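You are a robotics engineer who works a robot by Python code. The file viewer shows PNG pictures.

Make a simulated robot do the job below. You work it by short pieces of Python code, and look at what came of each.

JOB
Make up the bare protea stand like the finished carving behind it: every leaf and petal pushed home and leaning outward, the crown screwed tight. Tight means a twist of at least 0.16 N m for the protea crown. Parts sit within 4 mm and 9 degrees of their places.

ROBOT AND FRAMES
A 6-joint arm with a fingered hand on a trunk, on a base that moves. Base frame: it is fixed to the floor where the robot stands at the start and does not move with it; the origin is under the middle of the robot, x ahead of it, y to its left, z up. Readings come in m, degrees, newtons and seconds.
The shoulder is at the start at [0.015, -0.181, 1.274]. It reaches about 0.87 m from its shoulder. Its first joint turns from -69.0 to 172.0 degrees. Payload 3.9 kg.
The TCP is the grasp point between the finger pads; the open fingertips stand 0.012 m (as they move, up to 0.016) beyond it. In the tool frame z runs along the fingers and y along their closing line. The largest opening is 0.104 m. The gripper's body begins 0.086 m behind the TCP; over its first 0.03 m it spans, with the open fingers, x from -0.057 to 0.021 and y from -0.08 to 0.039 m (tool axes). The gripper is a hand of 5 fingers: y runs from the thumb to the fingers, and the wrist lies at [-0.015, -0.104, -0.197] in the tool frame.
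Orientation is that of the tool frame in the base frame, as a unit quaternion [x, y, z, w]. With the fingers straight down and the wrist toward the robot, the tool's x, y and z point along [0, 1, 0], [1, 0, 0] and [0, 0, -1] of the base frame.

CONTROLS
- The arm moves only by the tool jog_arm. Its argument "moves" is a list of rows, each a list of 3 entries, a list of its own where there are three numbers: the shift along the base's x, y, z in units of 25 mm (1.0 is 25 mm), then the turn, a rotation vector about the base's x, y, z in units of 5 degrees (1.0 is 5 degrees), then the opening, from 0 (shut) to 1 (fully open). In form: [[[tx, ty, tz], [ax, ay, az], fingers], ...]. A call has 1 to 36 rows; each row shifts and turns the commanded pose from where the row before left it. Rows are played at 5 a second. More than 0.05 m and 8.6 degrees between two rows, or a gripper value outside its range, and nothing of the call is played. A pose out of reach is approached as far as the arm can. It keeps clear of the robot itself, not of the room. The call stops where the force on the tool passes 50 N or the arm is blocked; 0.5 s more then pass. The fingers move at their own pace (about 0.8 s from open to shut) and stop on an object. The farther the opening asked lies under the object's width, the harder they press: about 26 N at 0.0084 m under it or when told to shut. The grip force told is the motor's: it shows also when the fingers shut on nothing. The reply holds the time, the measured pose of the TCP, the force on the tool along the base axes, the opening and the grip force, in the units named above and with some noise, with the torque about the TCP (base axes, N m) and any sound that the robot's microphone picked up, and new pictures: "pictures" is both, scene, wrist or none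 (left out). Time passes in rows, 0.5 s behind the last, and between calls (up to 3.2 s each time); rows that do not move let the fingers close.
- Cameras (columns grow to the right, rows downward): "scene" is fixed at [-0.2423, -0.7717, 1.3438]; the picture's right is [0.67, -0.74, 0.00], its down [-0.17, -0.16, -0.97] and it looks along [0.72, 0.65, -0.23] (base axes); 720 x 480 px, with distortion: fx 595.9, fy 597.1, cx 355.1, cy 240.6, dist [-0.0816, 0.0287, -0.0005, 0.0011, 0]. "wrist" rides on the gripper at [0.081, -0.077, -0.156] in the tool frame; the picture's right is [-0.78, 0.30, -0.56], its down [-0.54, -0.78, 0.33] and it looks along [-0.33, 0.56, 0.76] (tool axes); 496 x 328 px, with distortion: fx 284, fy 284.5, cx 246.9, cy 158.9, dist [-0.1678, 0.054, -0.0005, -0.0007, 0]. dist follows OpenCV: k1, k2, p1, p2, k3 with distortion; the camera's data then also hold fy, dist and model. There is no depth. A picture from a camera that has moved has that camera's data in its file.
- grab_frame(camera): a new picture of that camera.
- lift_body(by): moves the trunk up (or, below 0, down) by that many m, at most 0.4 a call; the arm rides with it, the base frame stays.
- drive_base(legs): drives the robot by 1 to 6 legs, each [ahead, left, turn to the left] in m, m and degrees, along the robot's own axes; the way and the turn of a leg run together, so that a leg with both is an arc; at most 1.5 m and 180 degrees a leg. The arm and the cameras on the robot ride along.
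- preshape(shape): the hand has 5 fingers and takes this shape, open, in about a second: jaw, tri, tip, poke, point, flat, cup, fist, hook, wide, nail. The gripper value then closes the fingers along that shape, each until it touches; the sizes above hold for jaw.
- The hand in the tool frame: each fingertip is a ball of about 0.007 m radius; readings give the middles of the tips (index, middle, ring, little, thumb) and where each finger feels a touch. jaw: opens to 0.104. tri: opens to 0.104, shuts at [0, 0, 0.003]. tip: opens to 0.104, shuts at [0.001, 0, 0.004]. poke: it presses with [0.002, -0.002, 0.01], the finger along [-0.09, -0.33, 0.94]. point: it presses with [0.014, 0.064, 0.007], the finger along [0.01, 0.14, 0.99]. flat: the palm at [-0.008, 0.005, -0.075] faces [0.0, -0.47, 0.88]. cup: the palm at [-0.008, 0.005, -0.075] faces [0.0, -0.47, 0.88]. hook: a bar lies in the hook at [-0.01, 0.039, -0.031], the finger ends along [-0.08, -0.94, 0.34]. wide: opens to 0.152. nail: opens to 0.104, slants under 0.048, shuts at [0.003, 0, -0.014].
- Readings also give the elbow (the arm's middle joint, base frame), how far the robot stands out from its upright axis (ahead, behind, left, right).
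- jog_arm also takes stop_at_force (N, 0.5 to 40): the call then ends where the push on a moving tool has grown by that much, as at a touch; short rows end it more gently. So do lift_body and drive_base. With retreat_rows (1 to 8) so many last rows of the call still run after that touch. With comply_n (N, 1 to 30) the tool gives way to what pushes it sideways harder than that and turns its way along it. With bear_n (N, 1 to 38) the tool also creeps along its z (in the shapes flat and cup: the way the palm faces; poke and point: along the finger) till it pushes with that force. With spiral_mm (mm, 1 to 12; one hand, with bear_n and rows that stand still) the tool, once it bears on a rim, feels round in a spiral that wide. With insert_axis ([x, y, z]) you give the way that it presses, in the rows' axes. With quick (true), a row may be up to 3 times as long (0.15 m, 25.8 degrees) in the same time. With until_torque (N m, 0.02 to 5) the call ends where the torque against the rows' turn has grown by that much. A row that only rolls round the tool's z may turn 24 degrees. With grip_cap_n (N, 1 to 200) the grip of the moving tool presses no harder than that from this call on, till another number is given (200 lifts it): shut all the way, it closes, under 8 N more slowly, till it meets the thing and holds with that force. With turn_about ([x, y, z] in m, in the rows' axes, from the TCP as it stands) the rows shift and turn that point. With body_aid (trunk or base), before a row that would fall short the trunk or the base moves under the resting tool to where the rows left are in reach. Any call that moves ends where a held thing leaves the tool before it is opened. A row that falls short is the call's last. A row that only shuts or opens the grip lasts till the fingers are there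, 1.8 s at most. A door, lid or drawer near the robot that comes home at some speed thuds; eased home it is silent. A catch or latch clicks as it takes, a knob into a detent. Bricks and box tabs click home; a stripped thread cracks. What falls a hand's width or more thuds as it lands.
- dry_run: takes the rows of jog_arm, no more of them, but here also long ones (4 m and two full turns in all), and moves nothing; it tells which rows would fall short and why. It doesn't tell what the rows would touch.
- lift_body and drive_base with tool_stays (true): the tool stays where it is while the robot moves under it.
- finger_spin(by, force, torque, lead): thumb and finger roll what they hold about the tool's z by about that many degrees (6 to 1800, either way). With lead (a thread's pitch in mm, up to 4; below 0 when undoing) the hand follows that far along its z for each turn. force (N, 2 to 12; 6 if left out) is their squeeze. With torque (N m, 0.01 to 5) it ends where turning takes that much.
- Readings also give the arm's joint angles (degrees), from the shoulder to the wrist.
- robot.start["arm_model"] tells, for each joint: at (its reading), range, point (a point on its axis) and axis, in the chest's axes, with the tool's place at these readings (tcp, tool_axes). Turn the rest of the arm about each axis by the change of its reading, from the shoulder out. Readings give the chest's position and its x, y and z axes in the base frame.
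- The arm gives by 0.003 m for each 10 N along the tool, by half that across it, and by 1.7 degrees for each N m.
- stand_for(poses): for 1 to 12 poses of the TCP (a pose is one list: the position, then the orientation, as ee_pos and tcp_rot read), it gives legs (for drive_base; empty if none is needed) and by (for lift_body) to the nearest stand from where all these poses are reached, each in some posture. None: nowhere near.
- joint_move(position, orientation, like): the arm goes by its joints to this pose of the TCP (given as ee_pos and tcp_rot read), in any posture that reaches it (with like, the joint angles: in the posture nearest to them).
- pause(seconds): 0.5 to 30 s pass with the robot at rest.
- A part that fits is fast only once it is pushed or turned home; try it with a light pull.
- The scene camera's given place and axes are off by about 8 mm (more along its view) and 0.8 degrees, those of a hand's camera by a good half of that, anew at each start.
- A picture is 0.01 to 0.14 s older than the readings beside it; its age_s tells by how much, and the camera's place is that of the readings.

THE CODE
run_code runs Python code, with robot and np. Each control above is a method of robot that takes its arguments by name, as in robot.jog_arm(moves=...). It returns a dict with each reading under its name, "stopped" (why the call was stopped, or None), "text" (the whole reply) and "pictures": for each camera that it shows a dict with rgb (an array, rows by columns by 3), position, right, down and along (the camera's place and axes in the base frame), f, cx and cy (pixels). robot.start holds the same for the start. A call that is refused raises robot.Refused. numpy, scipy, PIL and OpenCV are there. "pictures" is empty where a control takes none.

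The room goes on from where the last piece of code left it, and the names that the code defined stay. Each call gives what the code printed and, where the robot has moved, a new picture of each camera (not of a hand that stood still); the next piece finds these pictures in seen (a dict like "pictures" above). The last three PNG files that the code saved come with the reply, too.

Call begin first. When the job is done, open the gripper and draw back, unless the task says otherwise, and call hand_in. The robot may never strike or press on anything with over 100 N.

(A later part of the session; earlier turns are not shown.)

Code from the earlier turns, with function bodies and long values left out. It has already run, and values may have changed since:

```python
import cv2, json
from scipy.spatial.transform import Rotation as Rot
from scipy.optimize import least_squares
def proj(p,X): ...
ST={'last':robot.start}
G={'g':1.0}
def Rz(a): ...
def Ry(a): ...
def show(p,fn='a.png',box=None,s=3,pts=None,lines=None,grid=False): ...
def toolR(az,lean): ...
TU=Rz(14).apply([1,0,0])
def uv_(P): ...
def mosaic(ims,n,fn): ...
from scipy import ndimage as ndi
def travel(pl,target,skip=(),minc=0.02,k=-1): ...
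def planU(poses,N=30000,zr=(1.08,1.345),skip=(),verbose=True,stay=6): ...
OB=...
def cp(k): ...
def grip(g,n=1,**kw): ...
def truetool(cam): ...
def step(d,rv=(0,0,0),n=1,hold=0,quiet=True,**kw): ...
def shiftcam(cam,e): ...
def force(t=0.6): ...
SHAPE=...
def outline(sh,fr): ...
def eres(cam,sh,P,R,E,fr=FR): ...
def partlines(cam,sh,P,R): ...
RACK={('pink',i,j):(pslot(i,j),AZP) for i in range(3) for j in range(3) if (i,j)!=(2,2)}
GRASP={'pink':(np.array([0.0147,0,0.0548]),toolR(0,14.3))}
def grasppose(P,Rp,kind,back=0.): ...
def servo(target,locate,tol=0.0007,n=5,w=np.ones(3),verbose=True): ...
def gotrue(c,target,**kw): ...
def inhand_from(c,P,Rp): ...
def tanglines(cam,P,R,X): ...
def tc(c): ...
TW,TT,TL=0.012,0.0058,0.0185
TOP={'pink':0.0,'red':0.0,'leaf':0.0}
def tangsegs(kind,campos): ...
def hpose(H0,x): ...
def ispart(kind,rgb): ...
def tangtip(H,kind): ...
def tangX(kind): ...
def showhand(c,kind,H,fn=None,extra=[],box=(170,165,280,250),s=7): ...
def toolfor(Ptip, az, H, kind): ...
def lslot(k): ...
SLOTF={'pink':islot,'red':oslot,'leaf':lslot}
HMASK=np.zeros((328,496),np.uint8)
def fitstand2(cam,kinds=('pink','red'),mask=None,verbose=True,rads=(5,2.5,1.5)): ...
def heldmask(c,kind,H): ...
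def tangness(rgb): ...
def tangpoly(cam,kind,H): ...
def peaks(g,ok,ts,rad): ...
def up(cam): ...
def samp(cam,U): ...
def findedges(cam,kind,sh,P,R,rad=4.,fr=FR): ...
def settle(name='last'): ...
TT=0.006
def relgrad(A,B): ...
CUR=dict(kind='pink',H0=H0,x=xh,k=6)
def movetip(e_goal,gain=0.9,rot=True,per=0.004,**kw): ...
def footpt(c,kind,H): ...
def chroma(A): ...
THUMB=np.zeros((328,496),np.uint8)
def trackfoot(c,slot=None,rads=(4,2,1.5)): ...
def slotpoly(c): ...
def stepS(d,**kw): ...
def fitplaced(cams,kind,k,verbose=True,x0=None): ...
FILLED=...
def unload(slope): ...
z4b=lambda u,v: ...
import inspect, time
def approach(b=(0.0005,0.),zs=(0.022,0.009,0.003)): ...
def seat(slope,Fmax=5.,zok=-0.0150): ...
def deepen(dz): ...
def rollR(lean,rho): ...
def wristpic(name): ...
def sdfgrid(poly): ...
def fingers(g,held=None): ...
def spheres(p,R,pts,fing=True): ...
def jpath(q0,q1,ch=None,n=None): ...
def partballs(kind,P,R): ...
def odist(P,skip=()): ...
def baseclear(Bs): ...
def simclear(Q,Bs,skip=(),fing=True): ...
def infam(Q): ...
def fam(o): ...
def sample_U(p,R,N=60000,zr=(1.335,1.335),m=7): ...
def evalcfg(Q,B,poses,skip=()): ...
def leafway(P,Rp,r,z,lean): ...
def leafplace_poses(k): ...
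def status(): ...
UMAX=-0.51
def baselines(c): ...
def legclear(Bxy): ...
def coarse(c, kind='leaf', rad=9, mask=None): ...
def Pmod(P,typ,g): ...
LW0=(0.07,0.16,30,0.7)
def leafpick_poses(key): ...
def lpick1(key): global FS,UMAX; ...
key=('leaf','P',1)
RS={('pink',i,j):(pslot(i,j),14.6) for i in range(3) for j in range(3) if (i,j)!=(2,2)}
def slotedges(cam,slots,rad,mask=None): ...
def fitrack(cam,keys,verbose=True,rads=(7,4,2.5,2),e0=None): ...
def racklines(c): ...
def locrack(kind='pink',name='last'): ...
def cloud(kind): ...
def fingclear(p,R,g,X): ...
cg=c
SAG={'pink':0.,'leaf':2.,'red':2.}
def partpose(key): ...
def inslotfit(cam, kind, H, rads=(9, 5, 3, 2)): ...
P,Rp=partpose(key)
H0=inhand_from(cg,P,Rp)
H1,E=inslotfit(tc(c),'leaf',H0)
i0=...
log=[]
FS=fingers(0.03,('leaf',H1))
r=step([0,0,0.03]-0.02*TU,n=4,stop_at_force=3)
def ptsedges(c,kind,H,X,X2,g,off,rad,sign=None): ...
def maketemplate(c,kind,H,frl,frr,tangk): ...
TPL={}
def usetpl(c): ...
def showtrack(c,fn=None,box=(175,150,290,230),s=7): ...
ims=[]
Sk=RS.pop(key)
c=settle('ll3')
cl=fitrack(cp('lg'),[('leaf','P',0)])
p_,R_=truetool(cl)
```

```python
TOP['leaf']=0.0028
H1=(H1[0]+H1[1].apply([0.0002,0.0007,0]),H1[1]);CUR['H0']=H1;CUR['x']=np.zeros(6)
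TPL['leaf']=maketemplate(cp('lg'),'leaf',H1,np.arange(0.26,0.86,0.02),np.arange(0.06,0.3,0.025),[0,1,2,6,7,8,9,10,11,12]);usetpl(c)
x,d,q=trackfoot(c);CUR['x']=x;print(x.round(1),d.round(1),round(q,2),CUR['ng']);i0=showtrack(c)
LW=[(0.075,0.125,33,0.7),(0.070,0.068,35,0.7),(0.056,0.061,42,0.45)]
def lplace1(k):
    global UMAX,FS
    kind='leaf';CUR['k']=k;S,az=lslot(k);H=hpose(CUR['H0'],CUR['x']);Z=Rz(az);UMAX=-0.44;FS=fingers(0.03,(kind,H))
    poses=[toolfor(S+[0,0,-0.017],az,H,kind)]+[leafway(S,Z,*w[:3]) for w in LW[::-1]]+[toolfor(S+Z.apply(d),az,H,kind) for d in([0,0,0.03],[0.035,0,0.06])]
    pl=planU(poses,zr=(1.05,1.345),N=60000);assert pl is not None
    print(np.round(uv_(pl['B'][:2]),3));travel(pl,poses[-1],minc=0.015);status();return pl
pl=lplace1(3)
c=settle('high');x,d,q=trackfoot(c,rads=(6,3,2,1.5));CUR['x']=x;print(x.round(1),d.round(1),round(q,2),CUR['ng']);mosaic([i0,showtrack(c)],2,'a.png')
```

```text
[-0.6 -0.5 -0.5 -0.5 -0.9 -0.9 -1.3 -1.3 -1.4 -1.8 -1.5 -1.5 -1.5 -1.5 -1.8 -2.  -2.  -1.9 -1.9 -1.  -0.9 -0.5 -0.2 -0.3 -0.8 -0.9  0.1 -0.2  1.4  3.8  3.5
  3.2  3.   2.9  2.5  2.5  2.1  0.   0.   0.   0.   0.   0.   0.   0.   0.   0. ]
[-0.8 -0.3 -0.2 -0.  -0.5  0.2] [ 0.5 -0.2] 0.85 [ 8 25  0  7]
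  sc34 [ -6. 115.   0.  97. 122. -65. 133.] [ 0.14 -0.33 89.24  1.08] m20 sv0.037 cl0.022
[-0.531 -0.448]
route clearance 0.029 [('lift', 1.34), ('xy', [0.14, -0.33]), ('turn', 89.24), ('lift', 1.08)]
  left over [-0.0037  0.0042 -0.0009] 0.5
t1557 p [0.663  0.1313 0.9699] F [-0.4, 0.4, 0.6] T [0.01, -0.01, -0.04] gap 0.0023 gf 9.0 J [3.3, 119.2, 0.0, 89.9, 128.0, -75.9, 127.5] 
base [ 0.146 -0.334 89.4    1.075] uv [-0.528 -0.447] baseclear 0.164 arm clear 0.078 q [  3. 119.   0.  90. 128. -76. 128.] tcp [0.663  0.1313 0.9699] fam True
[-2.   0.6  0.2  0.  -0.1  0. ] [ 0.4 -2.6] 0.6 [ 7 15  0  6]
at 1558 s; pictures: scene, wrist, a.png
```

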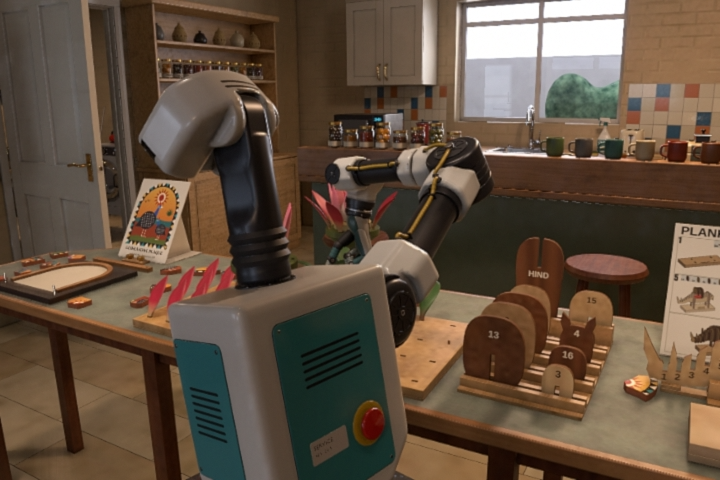

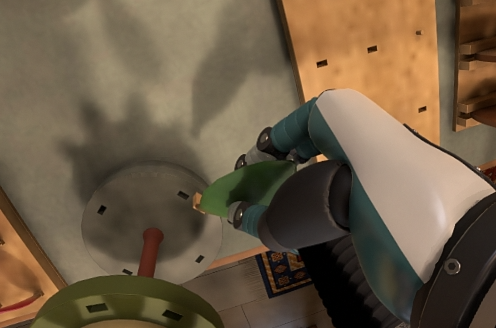

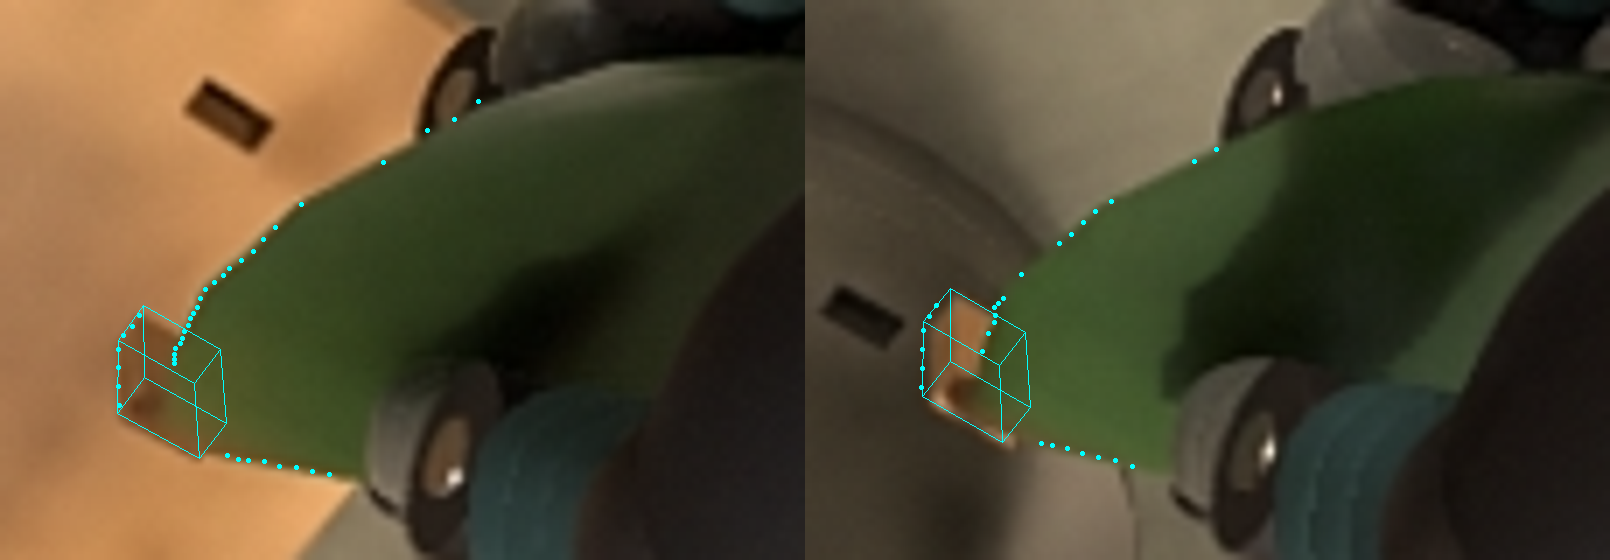

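```python
def tangfit(c,kind,H0,x,rads=(2.5,1.5,1.2)):
    cam=tc(c);z1=TOP[kind];z0=z1-TL;a=TT/2;b=TW/2;A_=lambda *v:np.array(v,float)
    segs=[(A_(a,b*.7,z0),A_(a,b*.1,z0),3),(A_(a*.6,b,z0),A_(-a*.6,b,z0),3),(A_(-a,b,z0+.003),A_(-a,b,z1-.002),5),(A_(-a,b*.7,z1),A_(-a,-b*.8,z1),6)]
    x0=np.array(x,float)
    for rad in rads:
        H=hpose(H0,x);Rm=H[1].as_matrix();ts=np.arange(-rad,rad+.01,0.25);out=[];ctr=proj(cam,Rm@[0,0,z1-TL/2]+H[0])
        for A,B,n in segs:
            X=A+(B-A)*np.linspace(0,1,n)[:,None];U=proj(cam,X@Rm.T+H[0]);T=U[-1]-U[0];T/=np.linalg.norm(T);N=np.array([T[1],-T[0]]);N*=np.sign((U.mean(0)-ctr)@N);S=U[:,None]+ts[None,:,None]*N
            g=relgrad(samp(c,S+0.5*N),samp(c,S-0.5*N));I=samp(c,S-1.0*N);O=samp(c,S+1.3*N)
            t,sc=peaks(g,(chroma(I)[...,0]>chroma(O)[...,0]+0.04)&~ispart('leaf',O)&(g>4),ts,rad);out.append(np.c_[X,U+t[:,None]*N,np.tile(N,(n,1))][sc>0])
        Tn=np.concatenate(out)
        s=least_squares(lambda y:np.r_[((proj(cam,Tn[:,:3]@hpose(H0,y)[1].as_matrix().T+hpose(H0,y)[0])-Tn[:,3:5])*Tn[:,5:7]).sum(1)/0.3,np.tile((y-x0)/np.array([1,1,.3,.4,.3,.2])/5,25)],x,loss='soft_l1');x=s.x
    r_=s.fun[:-150]*0.3;CUR['E']=Tn[:,3:5];print('tang fit',x.round(1),len(Tn),r_.round(1));return x
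x=tangfit(c,'leaf',CUR['H0'],CUR['x']);CUR['x']=x;showtrack(c,'a.png',box=(180,180,225,222),s=20)
```

```text
tang fit [-1.8 -0.3  0.1 -0.2 -0.2  0. ] 14 [-0.1 -0.1 -0.   0.  -0.1 -0.2 -0.  -0.1  0.1  0.2  0.3 -0.3 -0.1 -0.1]
at 1558 s; pictures: a.png
```

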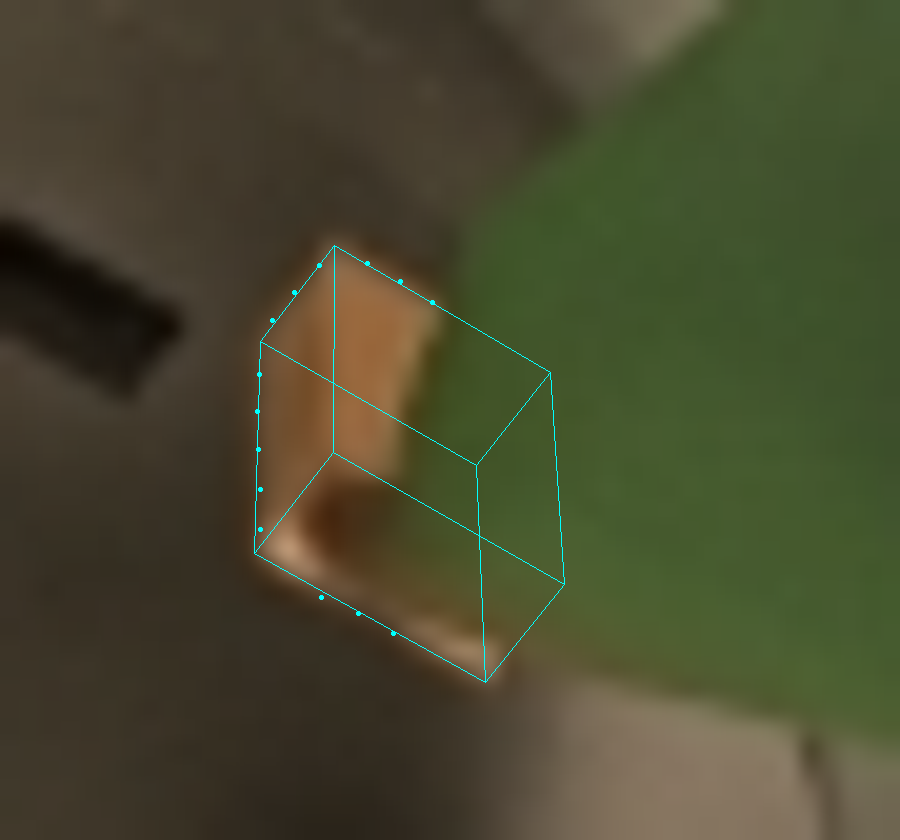

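```python
exec(inspect.getsource(tangfit).replace("print('tang fit',x.round(1),len(Tn),r_.round(1));","CUR['nt']=int(np.sum(np.abs(r_)<0.5));").replace("Tn=np.concatenate(out)","Tn=np.concatenate(out)\n        if len(Tn)<7: CUR['nt']=0;return x0"))
CUR['H0']=hpose(CUR['H0'],CUR['x']);CUR['x']=np.zeros(6)
TPL['leaf']=maketemplate(c,'leaf',CUR['H0'],np.arange(0.26,0.86,0.02),np.arange(0.06,0.3,0.025),[0,1,2,6,7,8,9,10,11,12]);usetpl(c)
EL=np.zeros(6)
def locst(c,mask,first=False):
    global EL
    kind=CUR['kind'];p0=c['position'].copy();up(c)
    if first: c,d,s=coarse(c,kind,mask=mask);print('  coarse',d,round(s,2))
    else: c=shiftcam(c,EL)
    c=fitstand2(c,('leaf',) if kind=='leaf' else('pink','red'),mask=mask,verbose=False,rads=(4,2.5,1.5));EL=np.r_[c['position']-p0,0,0,0];return c
def measure(verbose=True,hand=True,first=False):
    kind=CUR['kind'];c=settle();S,az=SLOTF[kind](CUR['k']);d=np.zeros(2);q=1
    H=hpose(CUR['H0'],CUR['x']);c=locst(c,cv2.dilate(heldmask(c,kind,H),np.ones((3,3),np.uint8)),first)
    if hand:
        x,d,q=trackfoot(c,slotpoly(c))
        if q>0.3: CUR['x']=x
        if kind!='pink':
            x2=tangfit(c,kind,CUR['H0'],CUR['x'],rads=(1.8,1.2))
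            if CUR['nt']>=9: d=(tangtip(hpose(CUR['H0'],x2),kind)-tangtip(hpose(CUR['H0'],CUR['x']),kind))[:2]*1000;CUR['x']=x2
    H=hpose(CUR['H0'],CUR['x'])
    p,R=truetool(c);tip=p+R.apply(tangtip(H,kind));Z=Rz(az);e=Z.inv().apply(tip-S);rv=np.degrees((Z.inv()*R*H[1]).as_rotvec())
    f=Z.inv().apply(ST['last']['mean force'])
    CUR.update(c=c,e=e,rv=rv,f=f,tool=(p,R),H=H,tip=tip,d=d,q=q)
    if verbose: print(' tip(r,t,z)',(e*1000).round(1),'rot',rv.round(1),'F',f.round(1),'|',d.round(1),'%.2f'%q,CUR.get('ng'),CUR.get('nt'),'| stand',c['q'],(EL[:3]*1000).round(1))
    return e,rv
def view(fn=None,s=10):
    c=CUR['c'];kind=CUR['kind'];u=proj(c,CUR['tip'])
    if kind=='pink': return show(c,fn,(u[0]-20,u[1]-30,u[0]+38,u[1]+16),s,lines=[slotpoly(c),tangpoly(tc(c),kind,CUR['H'])],pts=CUR.get('E'))
    X=tangX(kind);H=CUR['H'];z0=TOP[kind]-TL;B=proj(tc(c),H[0]+H[1].apply([[a*TT/2,b*TW/2,z0] for a,b in((-1,-1),(-1,1),(1,1),(1,-1),(-1,-1))]))
    return show(c,fn,(u[0]-22,u[1]-20,u[0]+28,u[1]+26),s,lines=[slotpoly(c),B],pts=CUR.get('E'))
measure(first=True)
movetip([0,0,0.035],stop_at_force=2,per=0.006);measure()
print(approach((0.,0.),zs=(0.018,0.008,0.003)));view('a.png',s=16);c=CUR['c'];show(c,'b.png',(40,130,280,328),4,pts=c['dbg'][1])
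```

```text
[-0.1 -0.1 -0.5 -0.5 -0.5 -0.6 -1.  -0.9 -0.6 -0.8 -0.3 -0.3 -0.3 -0.7 -0.8 -0.5 -1.1 -1.4 -1.2 -1.2 -1.1 -0.9 -1.  -1.  -1.1 -1.3 -1.4  0.3  0.6  0.2  2.5
  2.8  2.7  2.7  2.3  2.3  2.   2.1  0.   0.   0.   0.   0.   0.   0.   0.   0.   0. ]
  coarse [ 3.  -1.5] 2.8
 tip(r,t,z) [34.3  1.2 59. ] rot [-0.1 -0.7 -0.4] F [-0.2  0.1  0. ] | [-1.1  0.5] 0.81 [ 7 27  0  5] 14 | stand (70, 73) [0.7 2.9 1.6]
 tip(r,t,z) [ 3.7  0.5 34.5] rot [-0.4 -1.2 -0.1] F [ 0.3 -0.5 -0.2] | [ 1.  -1.2] 0.85 [ 7 27  0  7] 15 | stand (64, 65) [-0.2  2.   1.4]
 tip(r,t,z) [ 3.7  0.4 34.4] rot [-0.3 -1.1 -0. ] F [-0.3  0.3  0.2] | [ 1.3 -0.6] 0.77 [ 6 25  0  6] 16 | stand (64, 66) [-0.3  1.7  1.3]
 tip(r,t,z) [ 1.7 -0.5 18.8] rot [ 0.1 -0.3 -0.1] F [ 0.4 -0.  -0.1] | [ 1.1 -0.5] 0.60 [ 3 21  0  5] 14 | stand (70, 74) [-0.7  1.   2.6]
 tip(r,t,z) [0.4 0.8 8.3] rot [ 0.4  0.5 -0.6] F [0.3 0.1 0.1] | [-1.1 -0.2] 0.69 [ 6 23  0  4] 9 | stand (71, 75) [-0.1  1.3  1.9]
 tip(r,t,z) [-0.4  0.4  2.2] rot [ 0.2 -0.  -0.2] F [-0.1  0.1  0.3] | [-0.2  0.2] 0.56 [ 5 21  0  1] 13 | stand (73, 77) [0.1 1.6 2.1]
True
at 1567 s; pictures: scene, wrist, a.png, b.png
```

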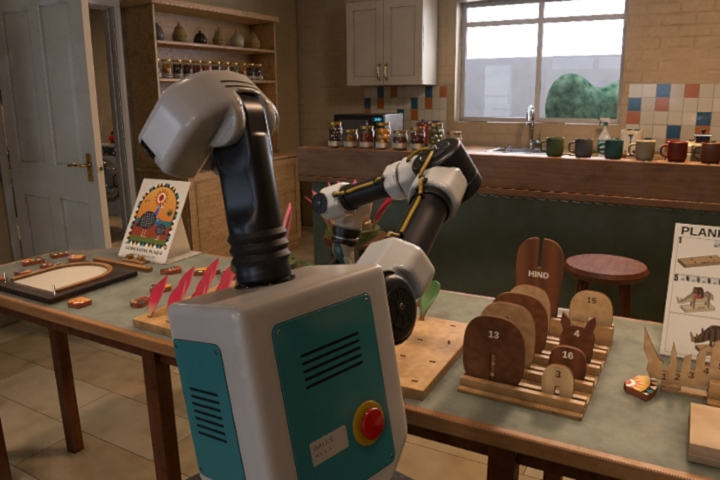

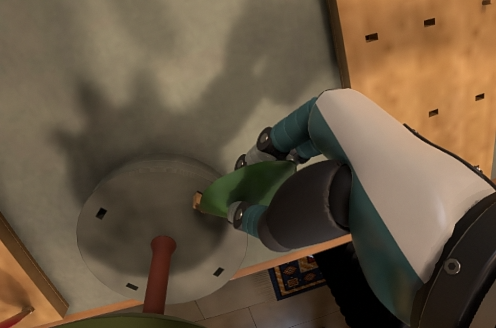

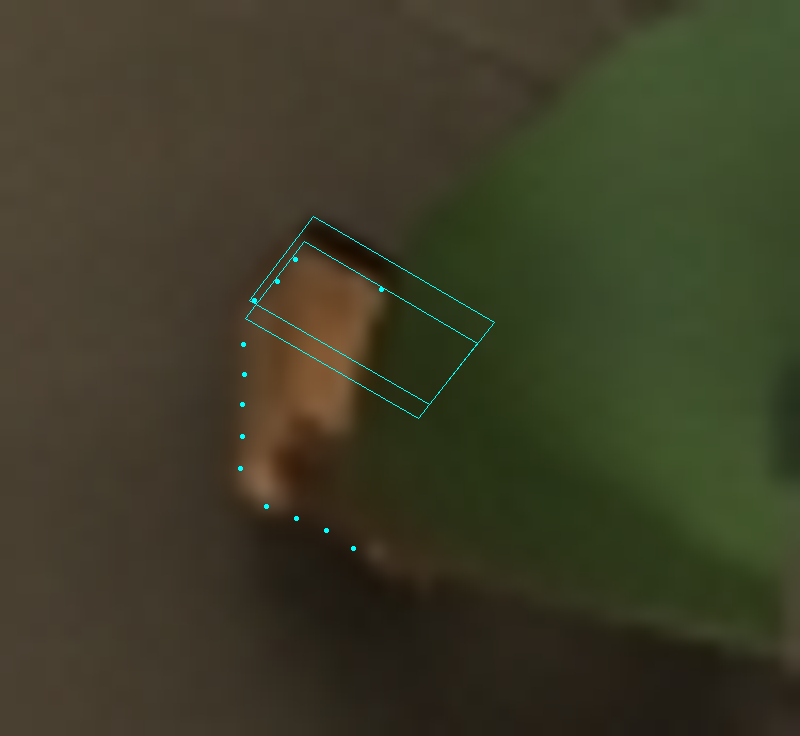

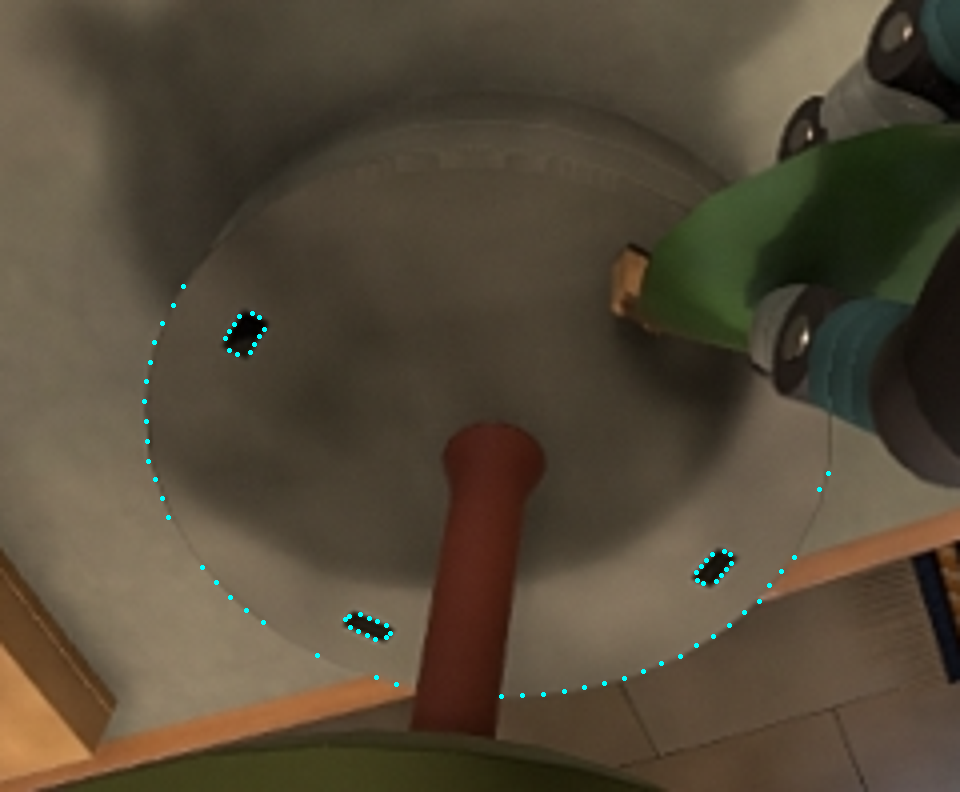

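```python
def bladeonly(c):
    R=CUR['ref'];k=R['g']<3;CUR['ref']={a:(b[k] if a in('X','X2','g','off','sign') else b) for a,b in R.items()}
    try: x,d,q=trackfoot(c)
    finally: CUR['ref']=R
    return x,q
def enter2(steps=(2.5,2.5,2.5,2.5)):
    kind=CUR['kind'];xb,q=bladeonly(CUR['c']);t0=tangtip(hpose(CUR['H0'],xb),kind);ims=[view()]
    for d in steps:
        r=stepS([0,0,-d],stop_at_force=1.8);measure(hand=False,verbose=False);x,q=bladeonly(CUR['c']);dt=CUR['H'][1].inv().apply(tangtip(hpose(CUR['H0'],x),kind)-t0)*1000
        print('  ',(CUR['e']*1000).round(1),'F',CUR['f'].round(1),'moved in hand',dt.round(1),'%.2f'%q,(r['stopped'] or '')[:16]);ims.append(view())
        if r['stopped'] or dt[2]>1.6 or np.abs(dt[:2]).max()>2.5: mosaic(ims,3,'b.png');return False
        if CUR['e'][2]<-0.0062: break
    mosaic(ims,3,'b.png');return CUR['e'][2]<-0.005
print(enter2())
```

```text
[-0.7  0.4  2. ] F [0.3 0.3 1. ] moved in hand [ 1.1 -0.1 -0.7] 0.76 stopped in row 3
False
at 1568 s; pictures: scene, wrist, b.png
```

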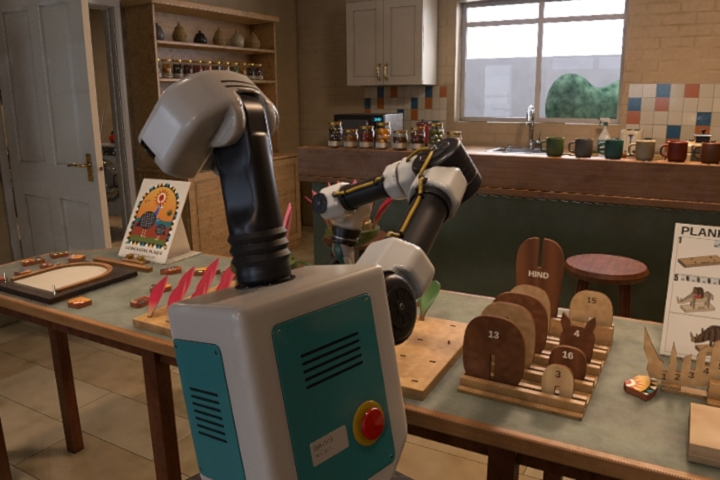

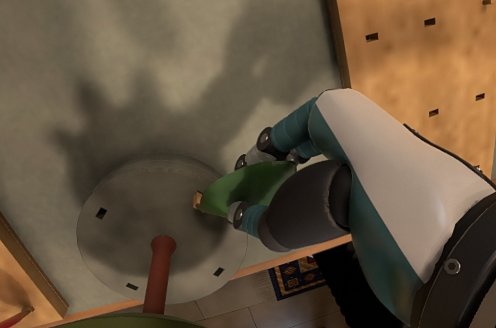

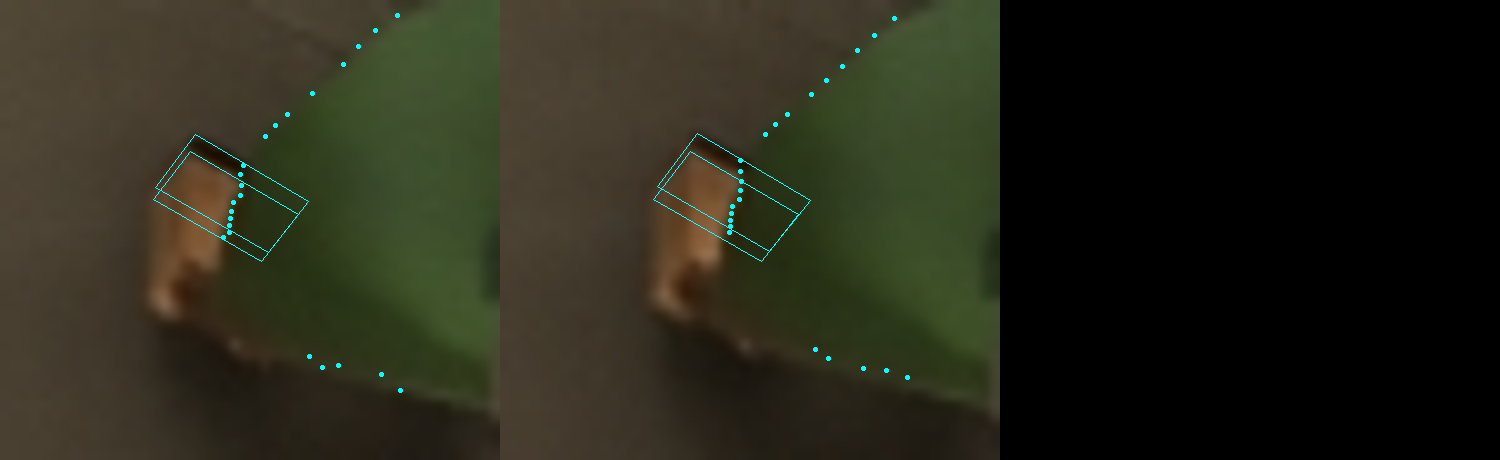

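```python
stepS([0,0,3]);deepen(0.0019);measure()
for i in range(3):
    movetip([0,0,0.002],rot=False,gain=0.8);measure()
    if np.abs(CUR['e'][:2]).max()<0.00045: break
print(enter2())
```

```text
deepen [-0.6  0.8  1.9]
 tip(r,t,z) [-3.7 -1.5  5.1] rot [ 0.2  1.6 -0.2] F [-0.5  0.2 -0.1] | [-0.6  1.8] 0.65 [ 7 21  0  3] 8 | stand (71, 76) [-0.1  2.2  1.5]
 tip(r,t,z) [0.8 0.1 0.9] rot [ 0.1 -0.1 -0.1] F [-0.1  0.2  0.2] | [-0.1  1.8] 0.65 [ 4 24  0  3] 13 | stand (75, 78) [0.7 1.6 0.1]
 tip(r,t,z) [0.5 0.2 1.1] rot [ 0.1  0.1 -0.1] F [-0.1  0.3 -0. ] | [-0.3 -0.6] 0.54 [ 4 21  0  1] 15 | stand (72, 76) [0.7 1.5 0. ]
 tip(r,t,z) [-0.3  0.3  1.8] rot [-0.   0.3 -0.1] F [-0.3 -0.  -0. ] | [0.3 1.7] 0.54 [ 4 20  0  2] 9 | stand (72, 74) [0.1 1.4 0.1]
   [-0.1 -0.2  0.3] F [ 0.2  0.1 -0.1] moved in hand [-1.9 -0.2  1.2] 0.66 
   [ 0.3 -0.4 -2.6] F [ 0.  -0.   0.1] moved in hand [-0.7 -0.5  0.5] 0.71 
   [-0.1 -0.2 -3.7] F [ 0.3 -0.4 -0.2] moved in hand [-0.5 -0.3  0.3] 0.76 
   [ 0.2 -0.7 -6.3] F [-0.1 -0.2 -0.3] moved in hand [-0.8  0.3  0.5] 0.74 
True
at 1579 s; pictures: scene, wrist, b.png
```

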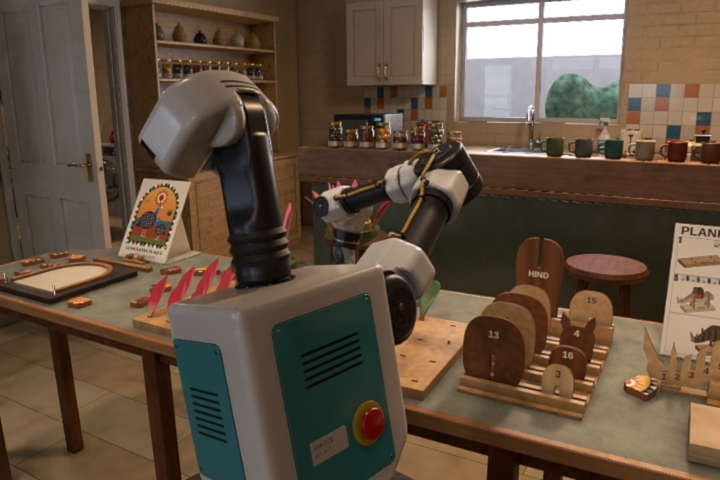

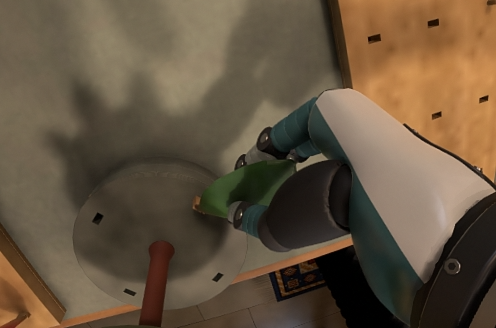

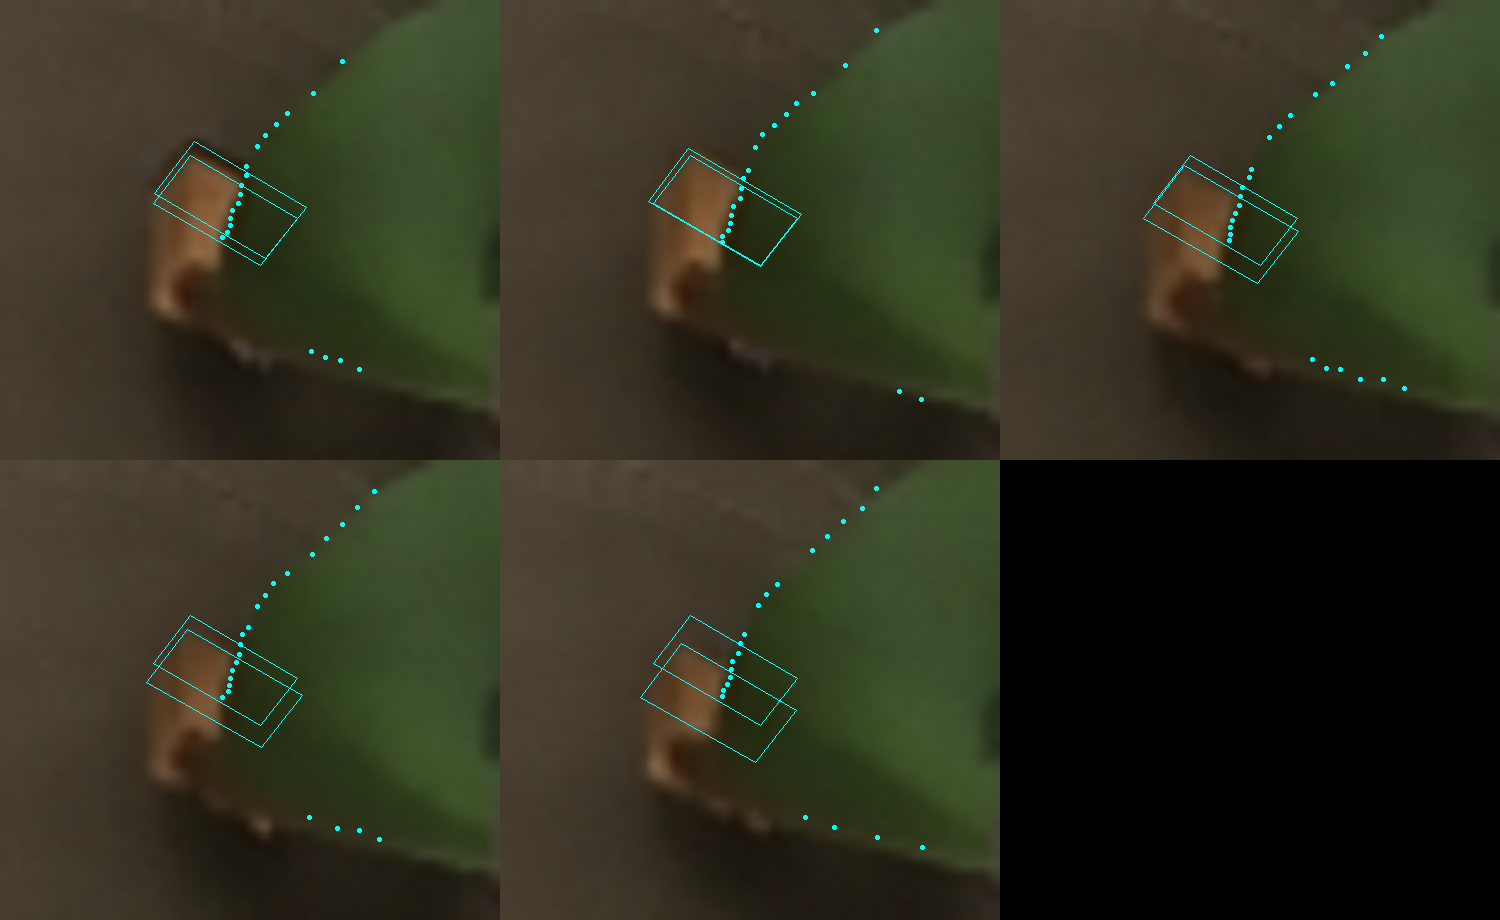

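```python
print(seat(0.65,Fmax=4.5))
```

```text
[[ -0.4  -0.2   0.    0.4   0.5  -0.1   0.5  -0.    0.8   1.1   1. ]
 [ -0.9  -0.9  -0.3  -0.5   0.    0.1   0.1   0.    0.1   0.    0.3]
 [ -7.5  -9.6 -10.7 -11.5 -12.8 -14.4 -15.3 -16.2 -17.1 -17.  -17.9]
 [  0.2   0.4   0.2   0.   -1.   -0.1  -0.    0.2   1.    1.8   3.8]
 [  0.2   0.1  -0.    0.3  -0.2  -0.    0.1   0.5   0.   -0.3   0.1]
 [ -0.   -0.6  -0.   -0.1  -0.3   0.   -0.2   0.3   2.2   2.4   6. ]]
  seat F 6.0 z -17.9
True
at 1593 s; pictures: scene, wrist, a.png
```

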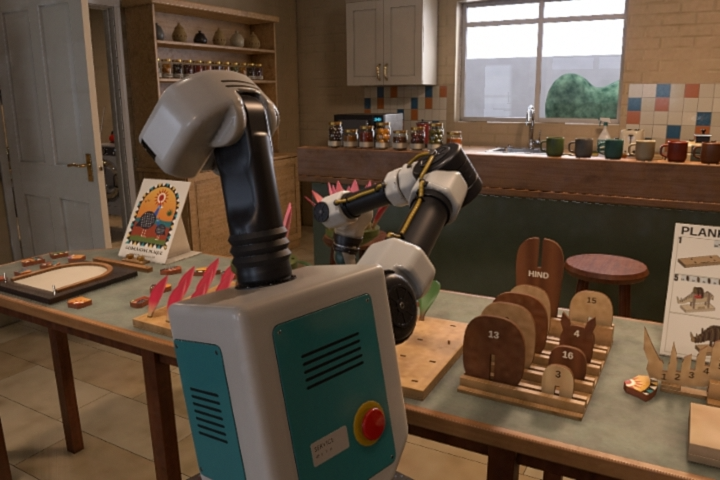

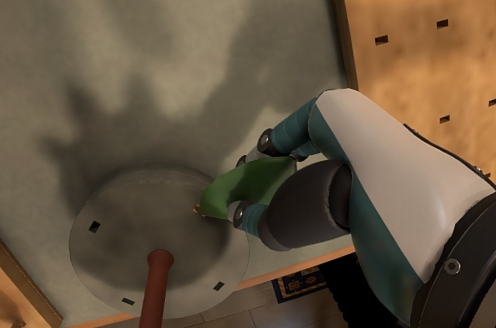

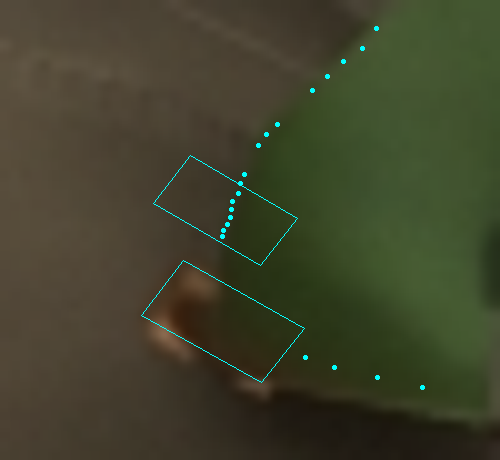

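```python
def lrelease():
    global FS
    k=CUR['k'];S,az=lslot(k);Z=Rz(az);unload(0);grip(0.3,3);FILLED[('leaf',k)]=True;OB[('pl',k)]=('s',partballs('leaf',S,Z*Ry(2)));FS=fingers(0.7);ims=[]
    for w in [LW[2],(0.072,0.068,37,0.7),(0.080,0.125,35,0.7)]:
        c=locst(settle(),heldmask(CUR['c'],'leaf',CUR['H']));ims.append(c)
        G['g']=w[3];r=gotrue(c,leafway(S,Z,*w[:3]),stop_at_force=2.5,per=0.006)
        if r['stopped']: print(r['stopped']);return False
    c=locst(settle(),HMASK);ims.append(c);x,ps=fitplaced(ims[1:],'leaf',k,x0=[0,0,0,0,2,0])
    u=proj(c,S);mosaic([show(c,None,(u[0]-30,u[1]-70,u[0]+90,u[1]+25),6,lines=L) for L in([],partlines(c,SHAPE['leaf'],*ps))],2,'c.png');return True
lrelease();status()
```

```text
leaf 3 offset mm/deg [-0.9  0.4  2.1 -0.7  4.  -2.1] [76, 83, 81] med 0.29
base [ 0.146 -0.334 89.4    1.075] uv [-0.528 -0.447] baseclear 0.164 arm clear 0.053 q [ -3. 128.   0.  92. 126. -76. 131.] tcp [0.6624 0.1294 0.9653] fam True
at 1605 s; pictures: scene, wrist, c.png
```

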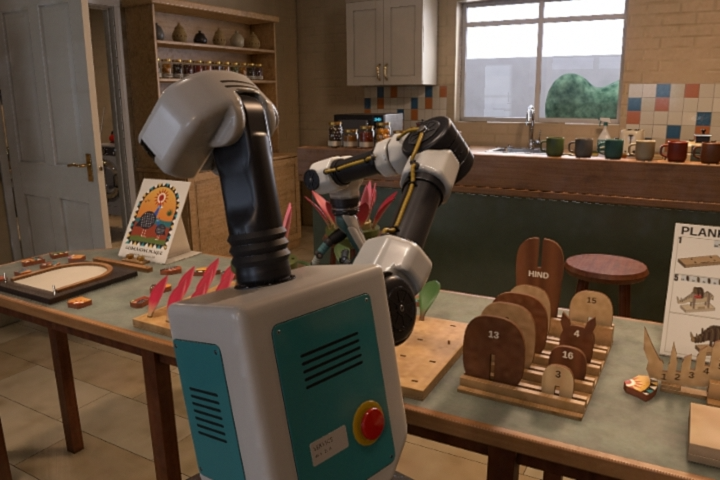

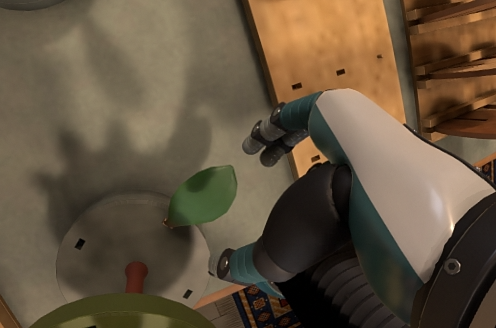

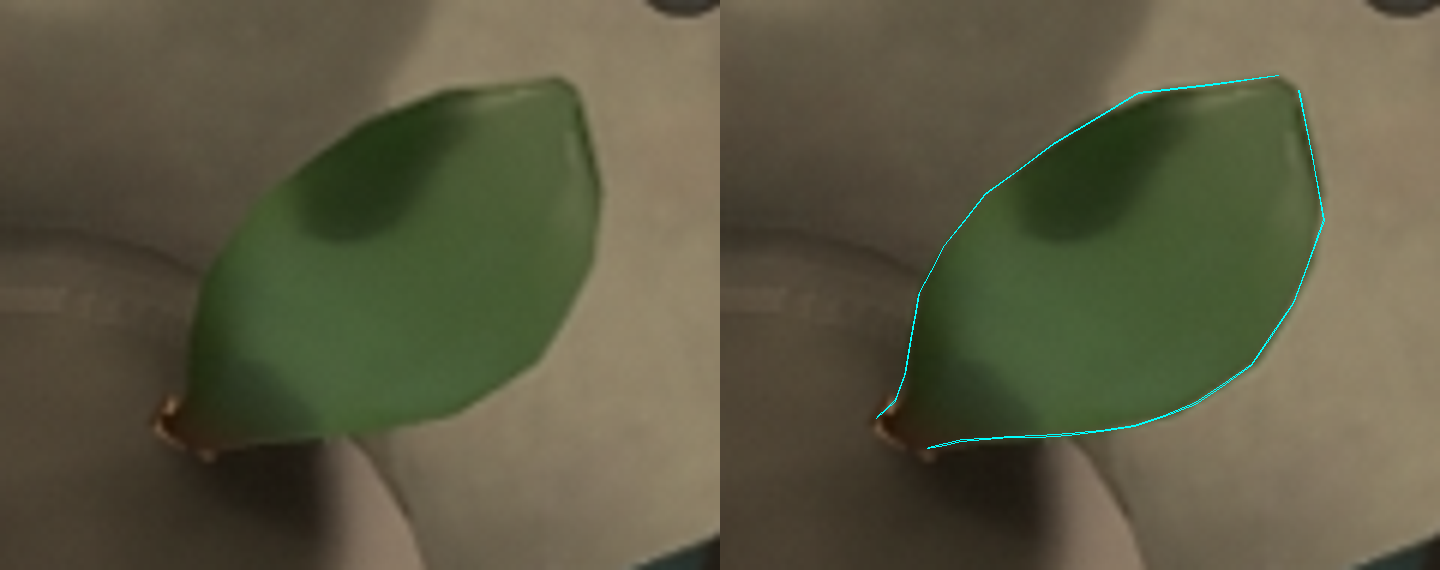

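```python
GRASP['leaf']=(Ry(-2).apply([0.0432,-0.003,0.0519]),toolR(0,44))
def lframe(key): return partpose(key)[0],Rz(RACK[key][1])
def leafpick_poses(key):
    P,Z=lframe(key);g=grasppose(*partpose(key),'leaf');return [g,(g[0]+[0,0,0.03],g[1]),(g[0]+[0,0,0.06]-0.02*TU,g[1])]+[leafway(P,Z,*w[:3]) for w in LW[::-1]+[LW0]]
def lpick2(key):
    P,Z=lframe(key);gp=grasppose(*partpose(key),'leaf')
    for w in LW:
        c=locrack();G['g']=w[3];r=gotrue(c,leafway(P,Z,*w[:3]),stop_at_force=2.5,per=0.008 if w[3]>0.5 else 0.005);assert not r['stopped'],r['text']
    c=locrack();G['g']=0.3;r=gotrue(c,gp,stop_at_force=2.5,per=0.004);assert not r['stopped'],r['text']
    c=servo(gp,lambda:locrack(),w=np.array([.6,1,.5]),n=3);show(c,'a.png',(0,0,400,328),3,lines=racklines(c));print(ST['last']['mean force'],ST['last'].get('touch'));return c
def lpick3(key,cg,dz=0.0015):
    global FS
    kind=key[0];H0=inhand_from(cg,*partpose(key));grip(0.12,2);r=grip(0,6,grip_cap_n=9);c=settle('lg');print('gap',ST['last']['finger_gap'],'F',ST['last']['mean force'],ST['last'].get('touch'))
    H1,E=inslotfit(tc(c),kind,H0);H1=(H1[0]+H1[1].apply([0.0002,0.0007,0]),H1[1]);CUR.clear();CUR.update(kind=kind,H0=H1,x=np.zeros(6),c=c);deepen(dz);usetpl(c);print('tip',(tangtip(CUR['H0'],kind)*1000).round(1))
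    for i in range(3):
        r=step([0,0,0.01],n=4,stop_at_force=3.5);assert not r['stopped'],r['text']
    RS[key]=(RACK[key][0].copy(),RACK[key][1]);RACK.pop(key);OB.pop(key);FS=fingers(0.03,(kind,H1))
    r=step([0,0,0.03]-0.02*TU,n=4,stop_at_force=3);assert not r['stopped']
    c=settle();x,d,q=trackfoot(c,rads=(6,3,2,1.5));CUR['x']=x;print(x.round(1),d.round(1),round(q,2),CUR['ng']);showtrack(c,'b.png')
step([0,0,0.03],n=2)
key=('leaf','P',0);pl=lpick1(key);cg=lpick2(key);status()
```

```text
sc35 [-25. 127.   0.  66. 141. -78.  30.] [ 0.21 -0.14 66.15  1.04] m19 sv0.047 cl0.021
[-0.424 -0.276] [[-25. 127.   0.  66. 141. -78.  30.]
 [-22. 128.   0.  65. 141. -82.  30.]
 [-12. 126.   0.  72. 136. -85.  36.]
 [-21. 126.   0.  69. 136. -76.  33.]
 [-15. 123.   0.  75. 126. -71.  39.]
 [-11. 126.   0.  72. 128. -76.  37.]
 [ -5. 126.   0.  75. 124. -78.  40.]]
route clearance 0.047 [('lift', 1.07), ('turn', 66.15), ('xy', [0.21, -0.14]), ('lift', 1.04)]
  left over [ 0.0009  0.0014 -0.0002] 0.2
t1618 p [0.92  0.034 0.986] F [-0.4, 0.1, -1.1] T [-0.01, 0.02, -0.03] gap 0.0742 gf 0.1 J [-2.6, 128.1, 0.0, 74.0, 125.9, -78.0, 39.5] 
base [ 0.205 -0.141 66.     1.045] uv [-0.424 -0.274] baseclear 0.022 arm clear 0.022 q [ -3. 128.   0.  74. 126. -78.  40.] tcp [0.92  0.034 0.986] fam True
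rack fit [80] 36 [-4.3 -0.6  3.4] [-0.06  0.04  0.19] med 0.42
rack fit [79] 24 [-3.6  0.2  1.2] [-0.04  0.44  0.2 ] med 0.40
rack fit [73] 11 [-2.5 -0.5  1.2] [-0.01  0.75  0.14] med 0.33
rack fit [69] 24 [-2.2 -0.4  2.6] [-0.07  0.63  0.21] med 0.39
rack fit [54] 24 [-4.  -0.8  4.5] [-0.04  0.47  0.22] med 0.41
   err mm [ 0.5 -0.8 -1.7] deg [-0.1  0.2 -0.1]
rack fit [54] 24 [-3.8 -0.2  3.5] [-0.08  0.6   0.22] med 0.47
   err mm [0.5 0.2 1.2] deg [-0.   0.  -0.1]
[0.04, -0.23, -0.1] None
base [ 0.205 -0.141 66.     1.045] uv [-0.424 -0.274] baseclear 0.022 arm clear 0.019 q [-22. 127.   0.  66. 141. -77.  30.] tcp [0.8994 0.0267 0.8763] fam True
at 1629 s; pictures: scene, wrist, a.png
```

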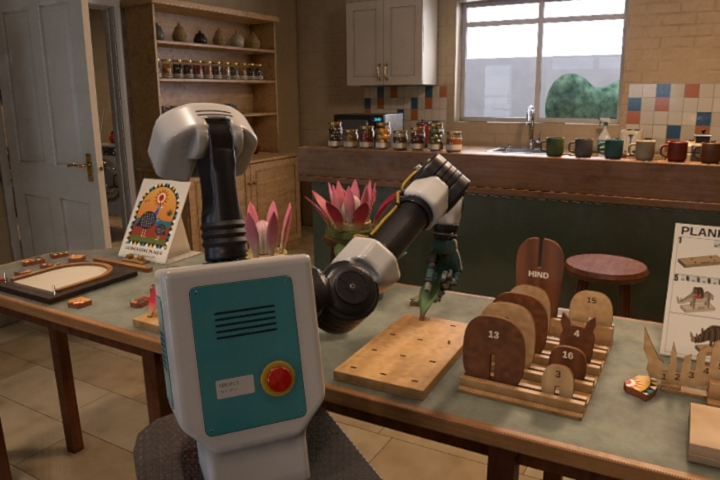

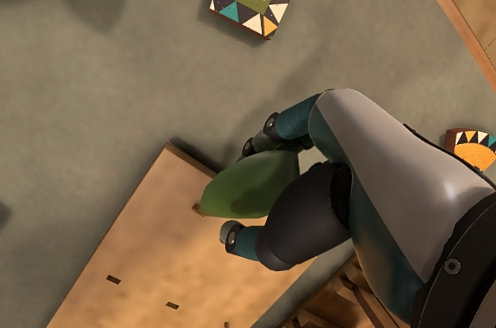

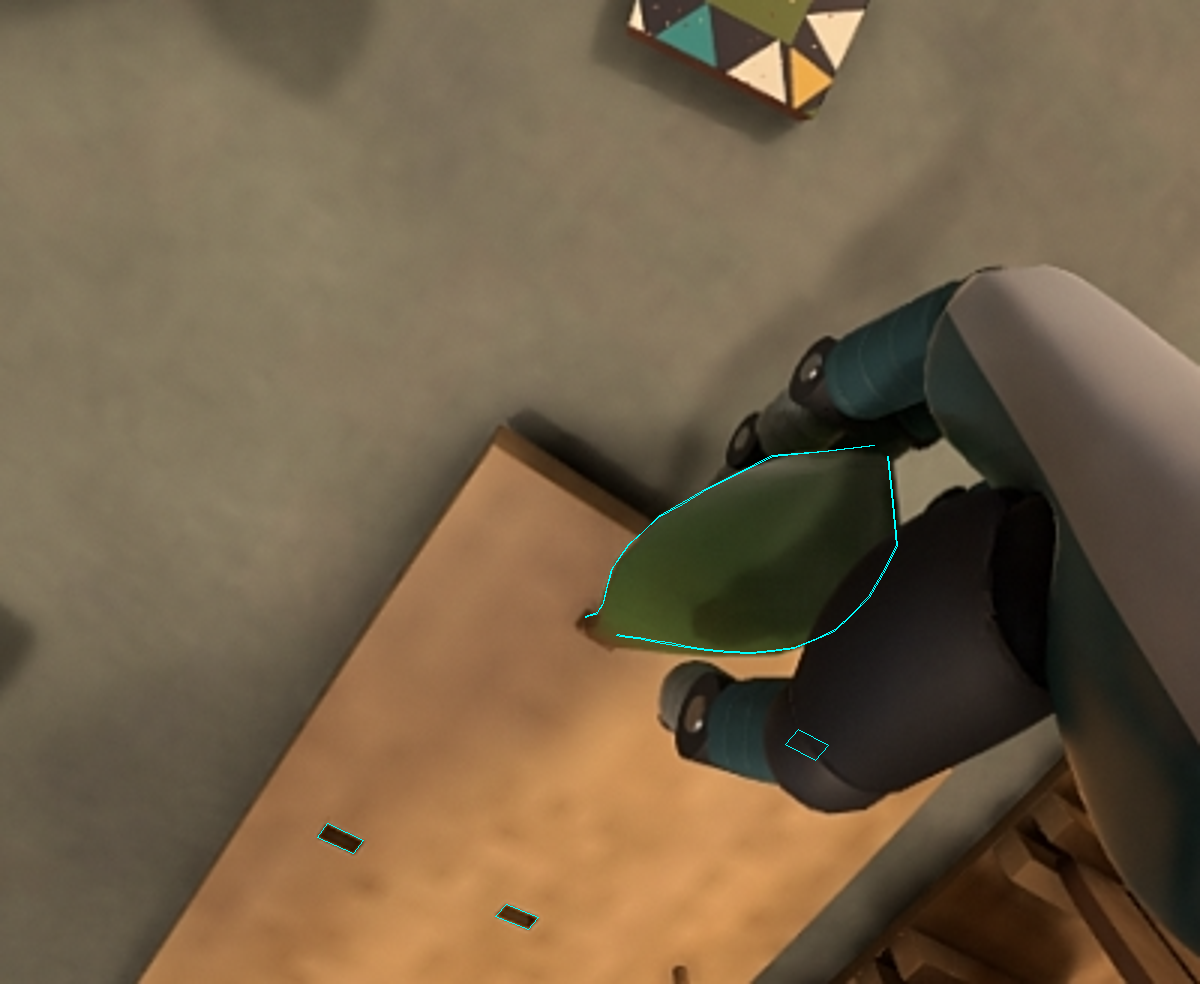

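```python
def lapproach():
    c=settle('high');x,d,q=trackfoot(c,rads=(6,3,2,1.5));CUR['x']=x;x=tangfit(c,CUR['kind'],CUR['H0'],x);CUR['x']=x;print(x.round(1),round(q,2),CUR['nt']);showtrack(c,'b.png')
    assert q>0.35
    measure(first=True);r=movetip([0,0,0.035],stop_at_force=2,per=0.006);assert not r['stopped']
    ok=approach((0.,0.),zs=(0.018,0.008,0.003));view('a.png',s=14);return ok
lpick3(key,cg);pl=lplace1(2);print(lapproach())
```

```text
gap 0.0019 F [-0.09, -0.28, 0.54] [[0.0097, 0.0046, 0.0036], [-0.0079, 0.0029, 0.0029], None, None, [0.0007, -0.0026, 0.0034]]
in slot [ 0.6 -0.9  1.2 -0.2  0.2  0. ] 37 med 0.27
  deepen [-0.5  0.6  1.5]
tip [ 3.6 18.4 82.5]
[-3.1 -0.7 -0.2 -0.2 -0.9  0.3] [ 2.1 -2. ] 0.81 [ 8 22  0  9]
  sc37 [-18. 119.   0. 106.  98. -58. -81.] [  0.27  -0.54 124.6    1.12] m19 sv0.050 cl0.043
[-0.458 -0.681]
route clearance 0.016 [('lift', 1.34), ('xy', [0.27, -0.54]), ('turn', 124.6), ('lift', 1.12)]
  left over [ 0.0069  0.0058 -0.0013] 0.6
t1661 p [0.4533 0.1172 0.9701] F [0.3, -0.5, -0.8] T [0.0, 0.01, 0.01] gap 0.0018 gf 8.9 J [-10.0, 127.9, 0.0, 107.8, 109.1, -62.4, -81.8] 
base [  0.274  -0.55  125.3     1.125] uv [-0.456 -0.688] baseclear 0.098 arm clear 0.092 q [-10. 128.   0. 108. 109. -62. -82.] tcp [0.4533 0.1172 0.9701] fam True
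[-3.1  1.7 -0.1 -0.6 -0.1  0.1] 0.81 13
  coarse [ 0.5 -2. ] 2.02
 tip(r,t,z) [34.7  0.7 59.4] rot [ 0.6 -1.1 -0.9] F [-0.4  0.1 -0.3] | [-0.2  0.2] 0.73 [ 7 21  0  7] 10 | stand (35, 36) [1.5 0.6 2.2]
 tip(r,t,z) [ 4.9  0.8 35.4] rot [ 0.   0.7 -0.3] F [-0.3  0.1 -0. ] | [ 0.2 -0.1] 0.58 [ 8 13  0  7] 13 | stand (41, 41) [1.7 1.2 2.2]
 tip(r,t,z) [-0.7  0.3 17.7] rot [-0.3 -0.1  0.2] F [ 0.1 -0.3  0. ] | [0.1 0. ] 0.54 [ 8 14  0  4] 15 | stand (46, 49) [3.2 1.8 1.9]
 tip(r,t,z) [0.7 0.2 7.9] rot [-0.2 -0.3  0.1] F [-0.1  0.   0.2] | [0.3 0.2] 0.65 [ 8 20  0  3] 11 | stand (47, 48) [2.3 1.4 1.3]
 tip(r,t,z) [-0.2  0.1  2.7] rot [-0.2  0.1 -0. ] F [0.1 0.2 0.2] | [-0.9 -0.1] 0.60 [ 8 21  0  0] 14 | stand (48, 50) [2.2 1.2 2.4]
True
at 1670 s; pictures: scene, wrist, b.png, a.png
```

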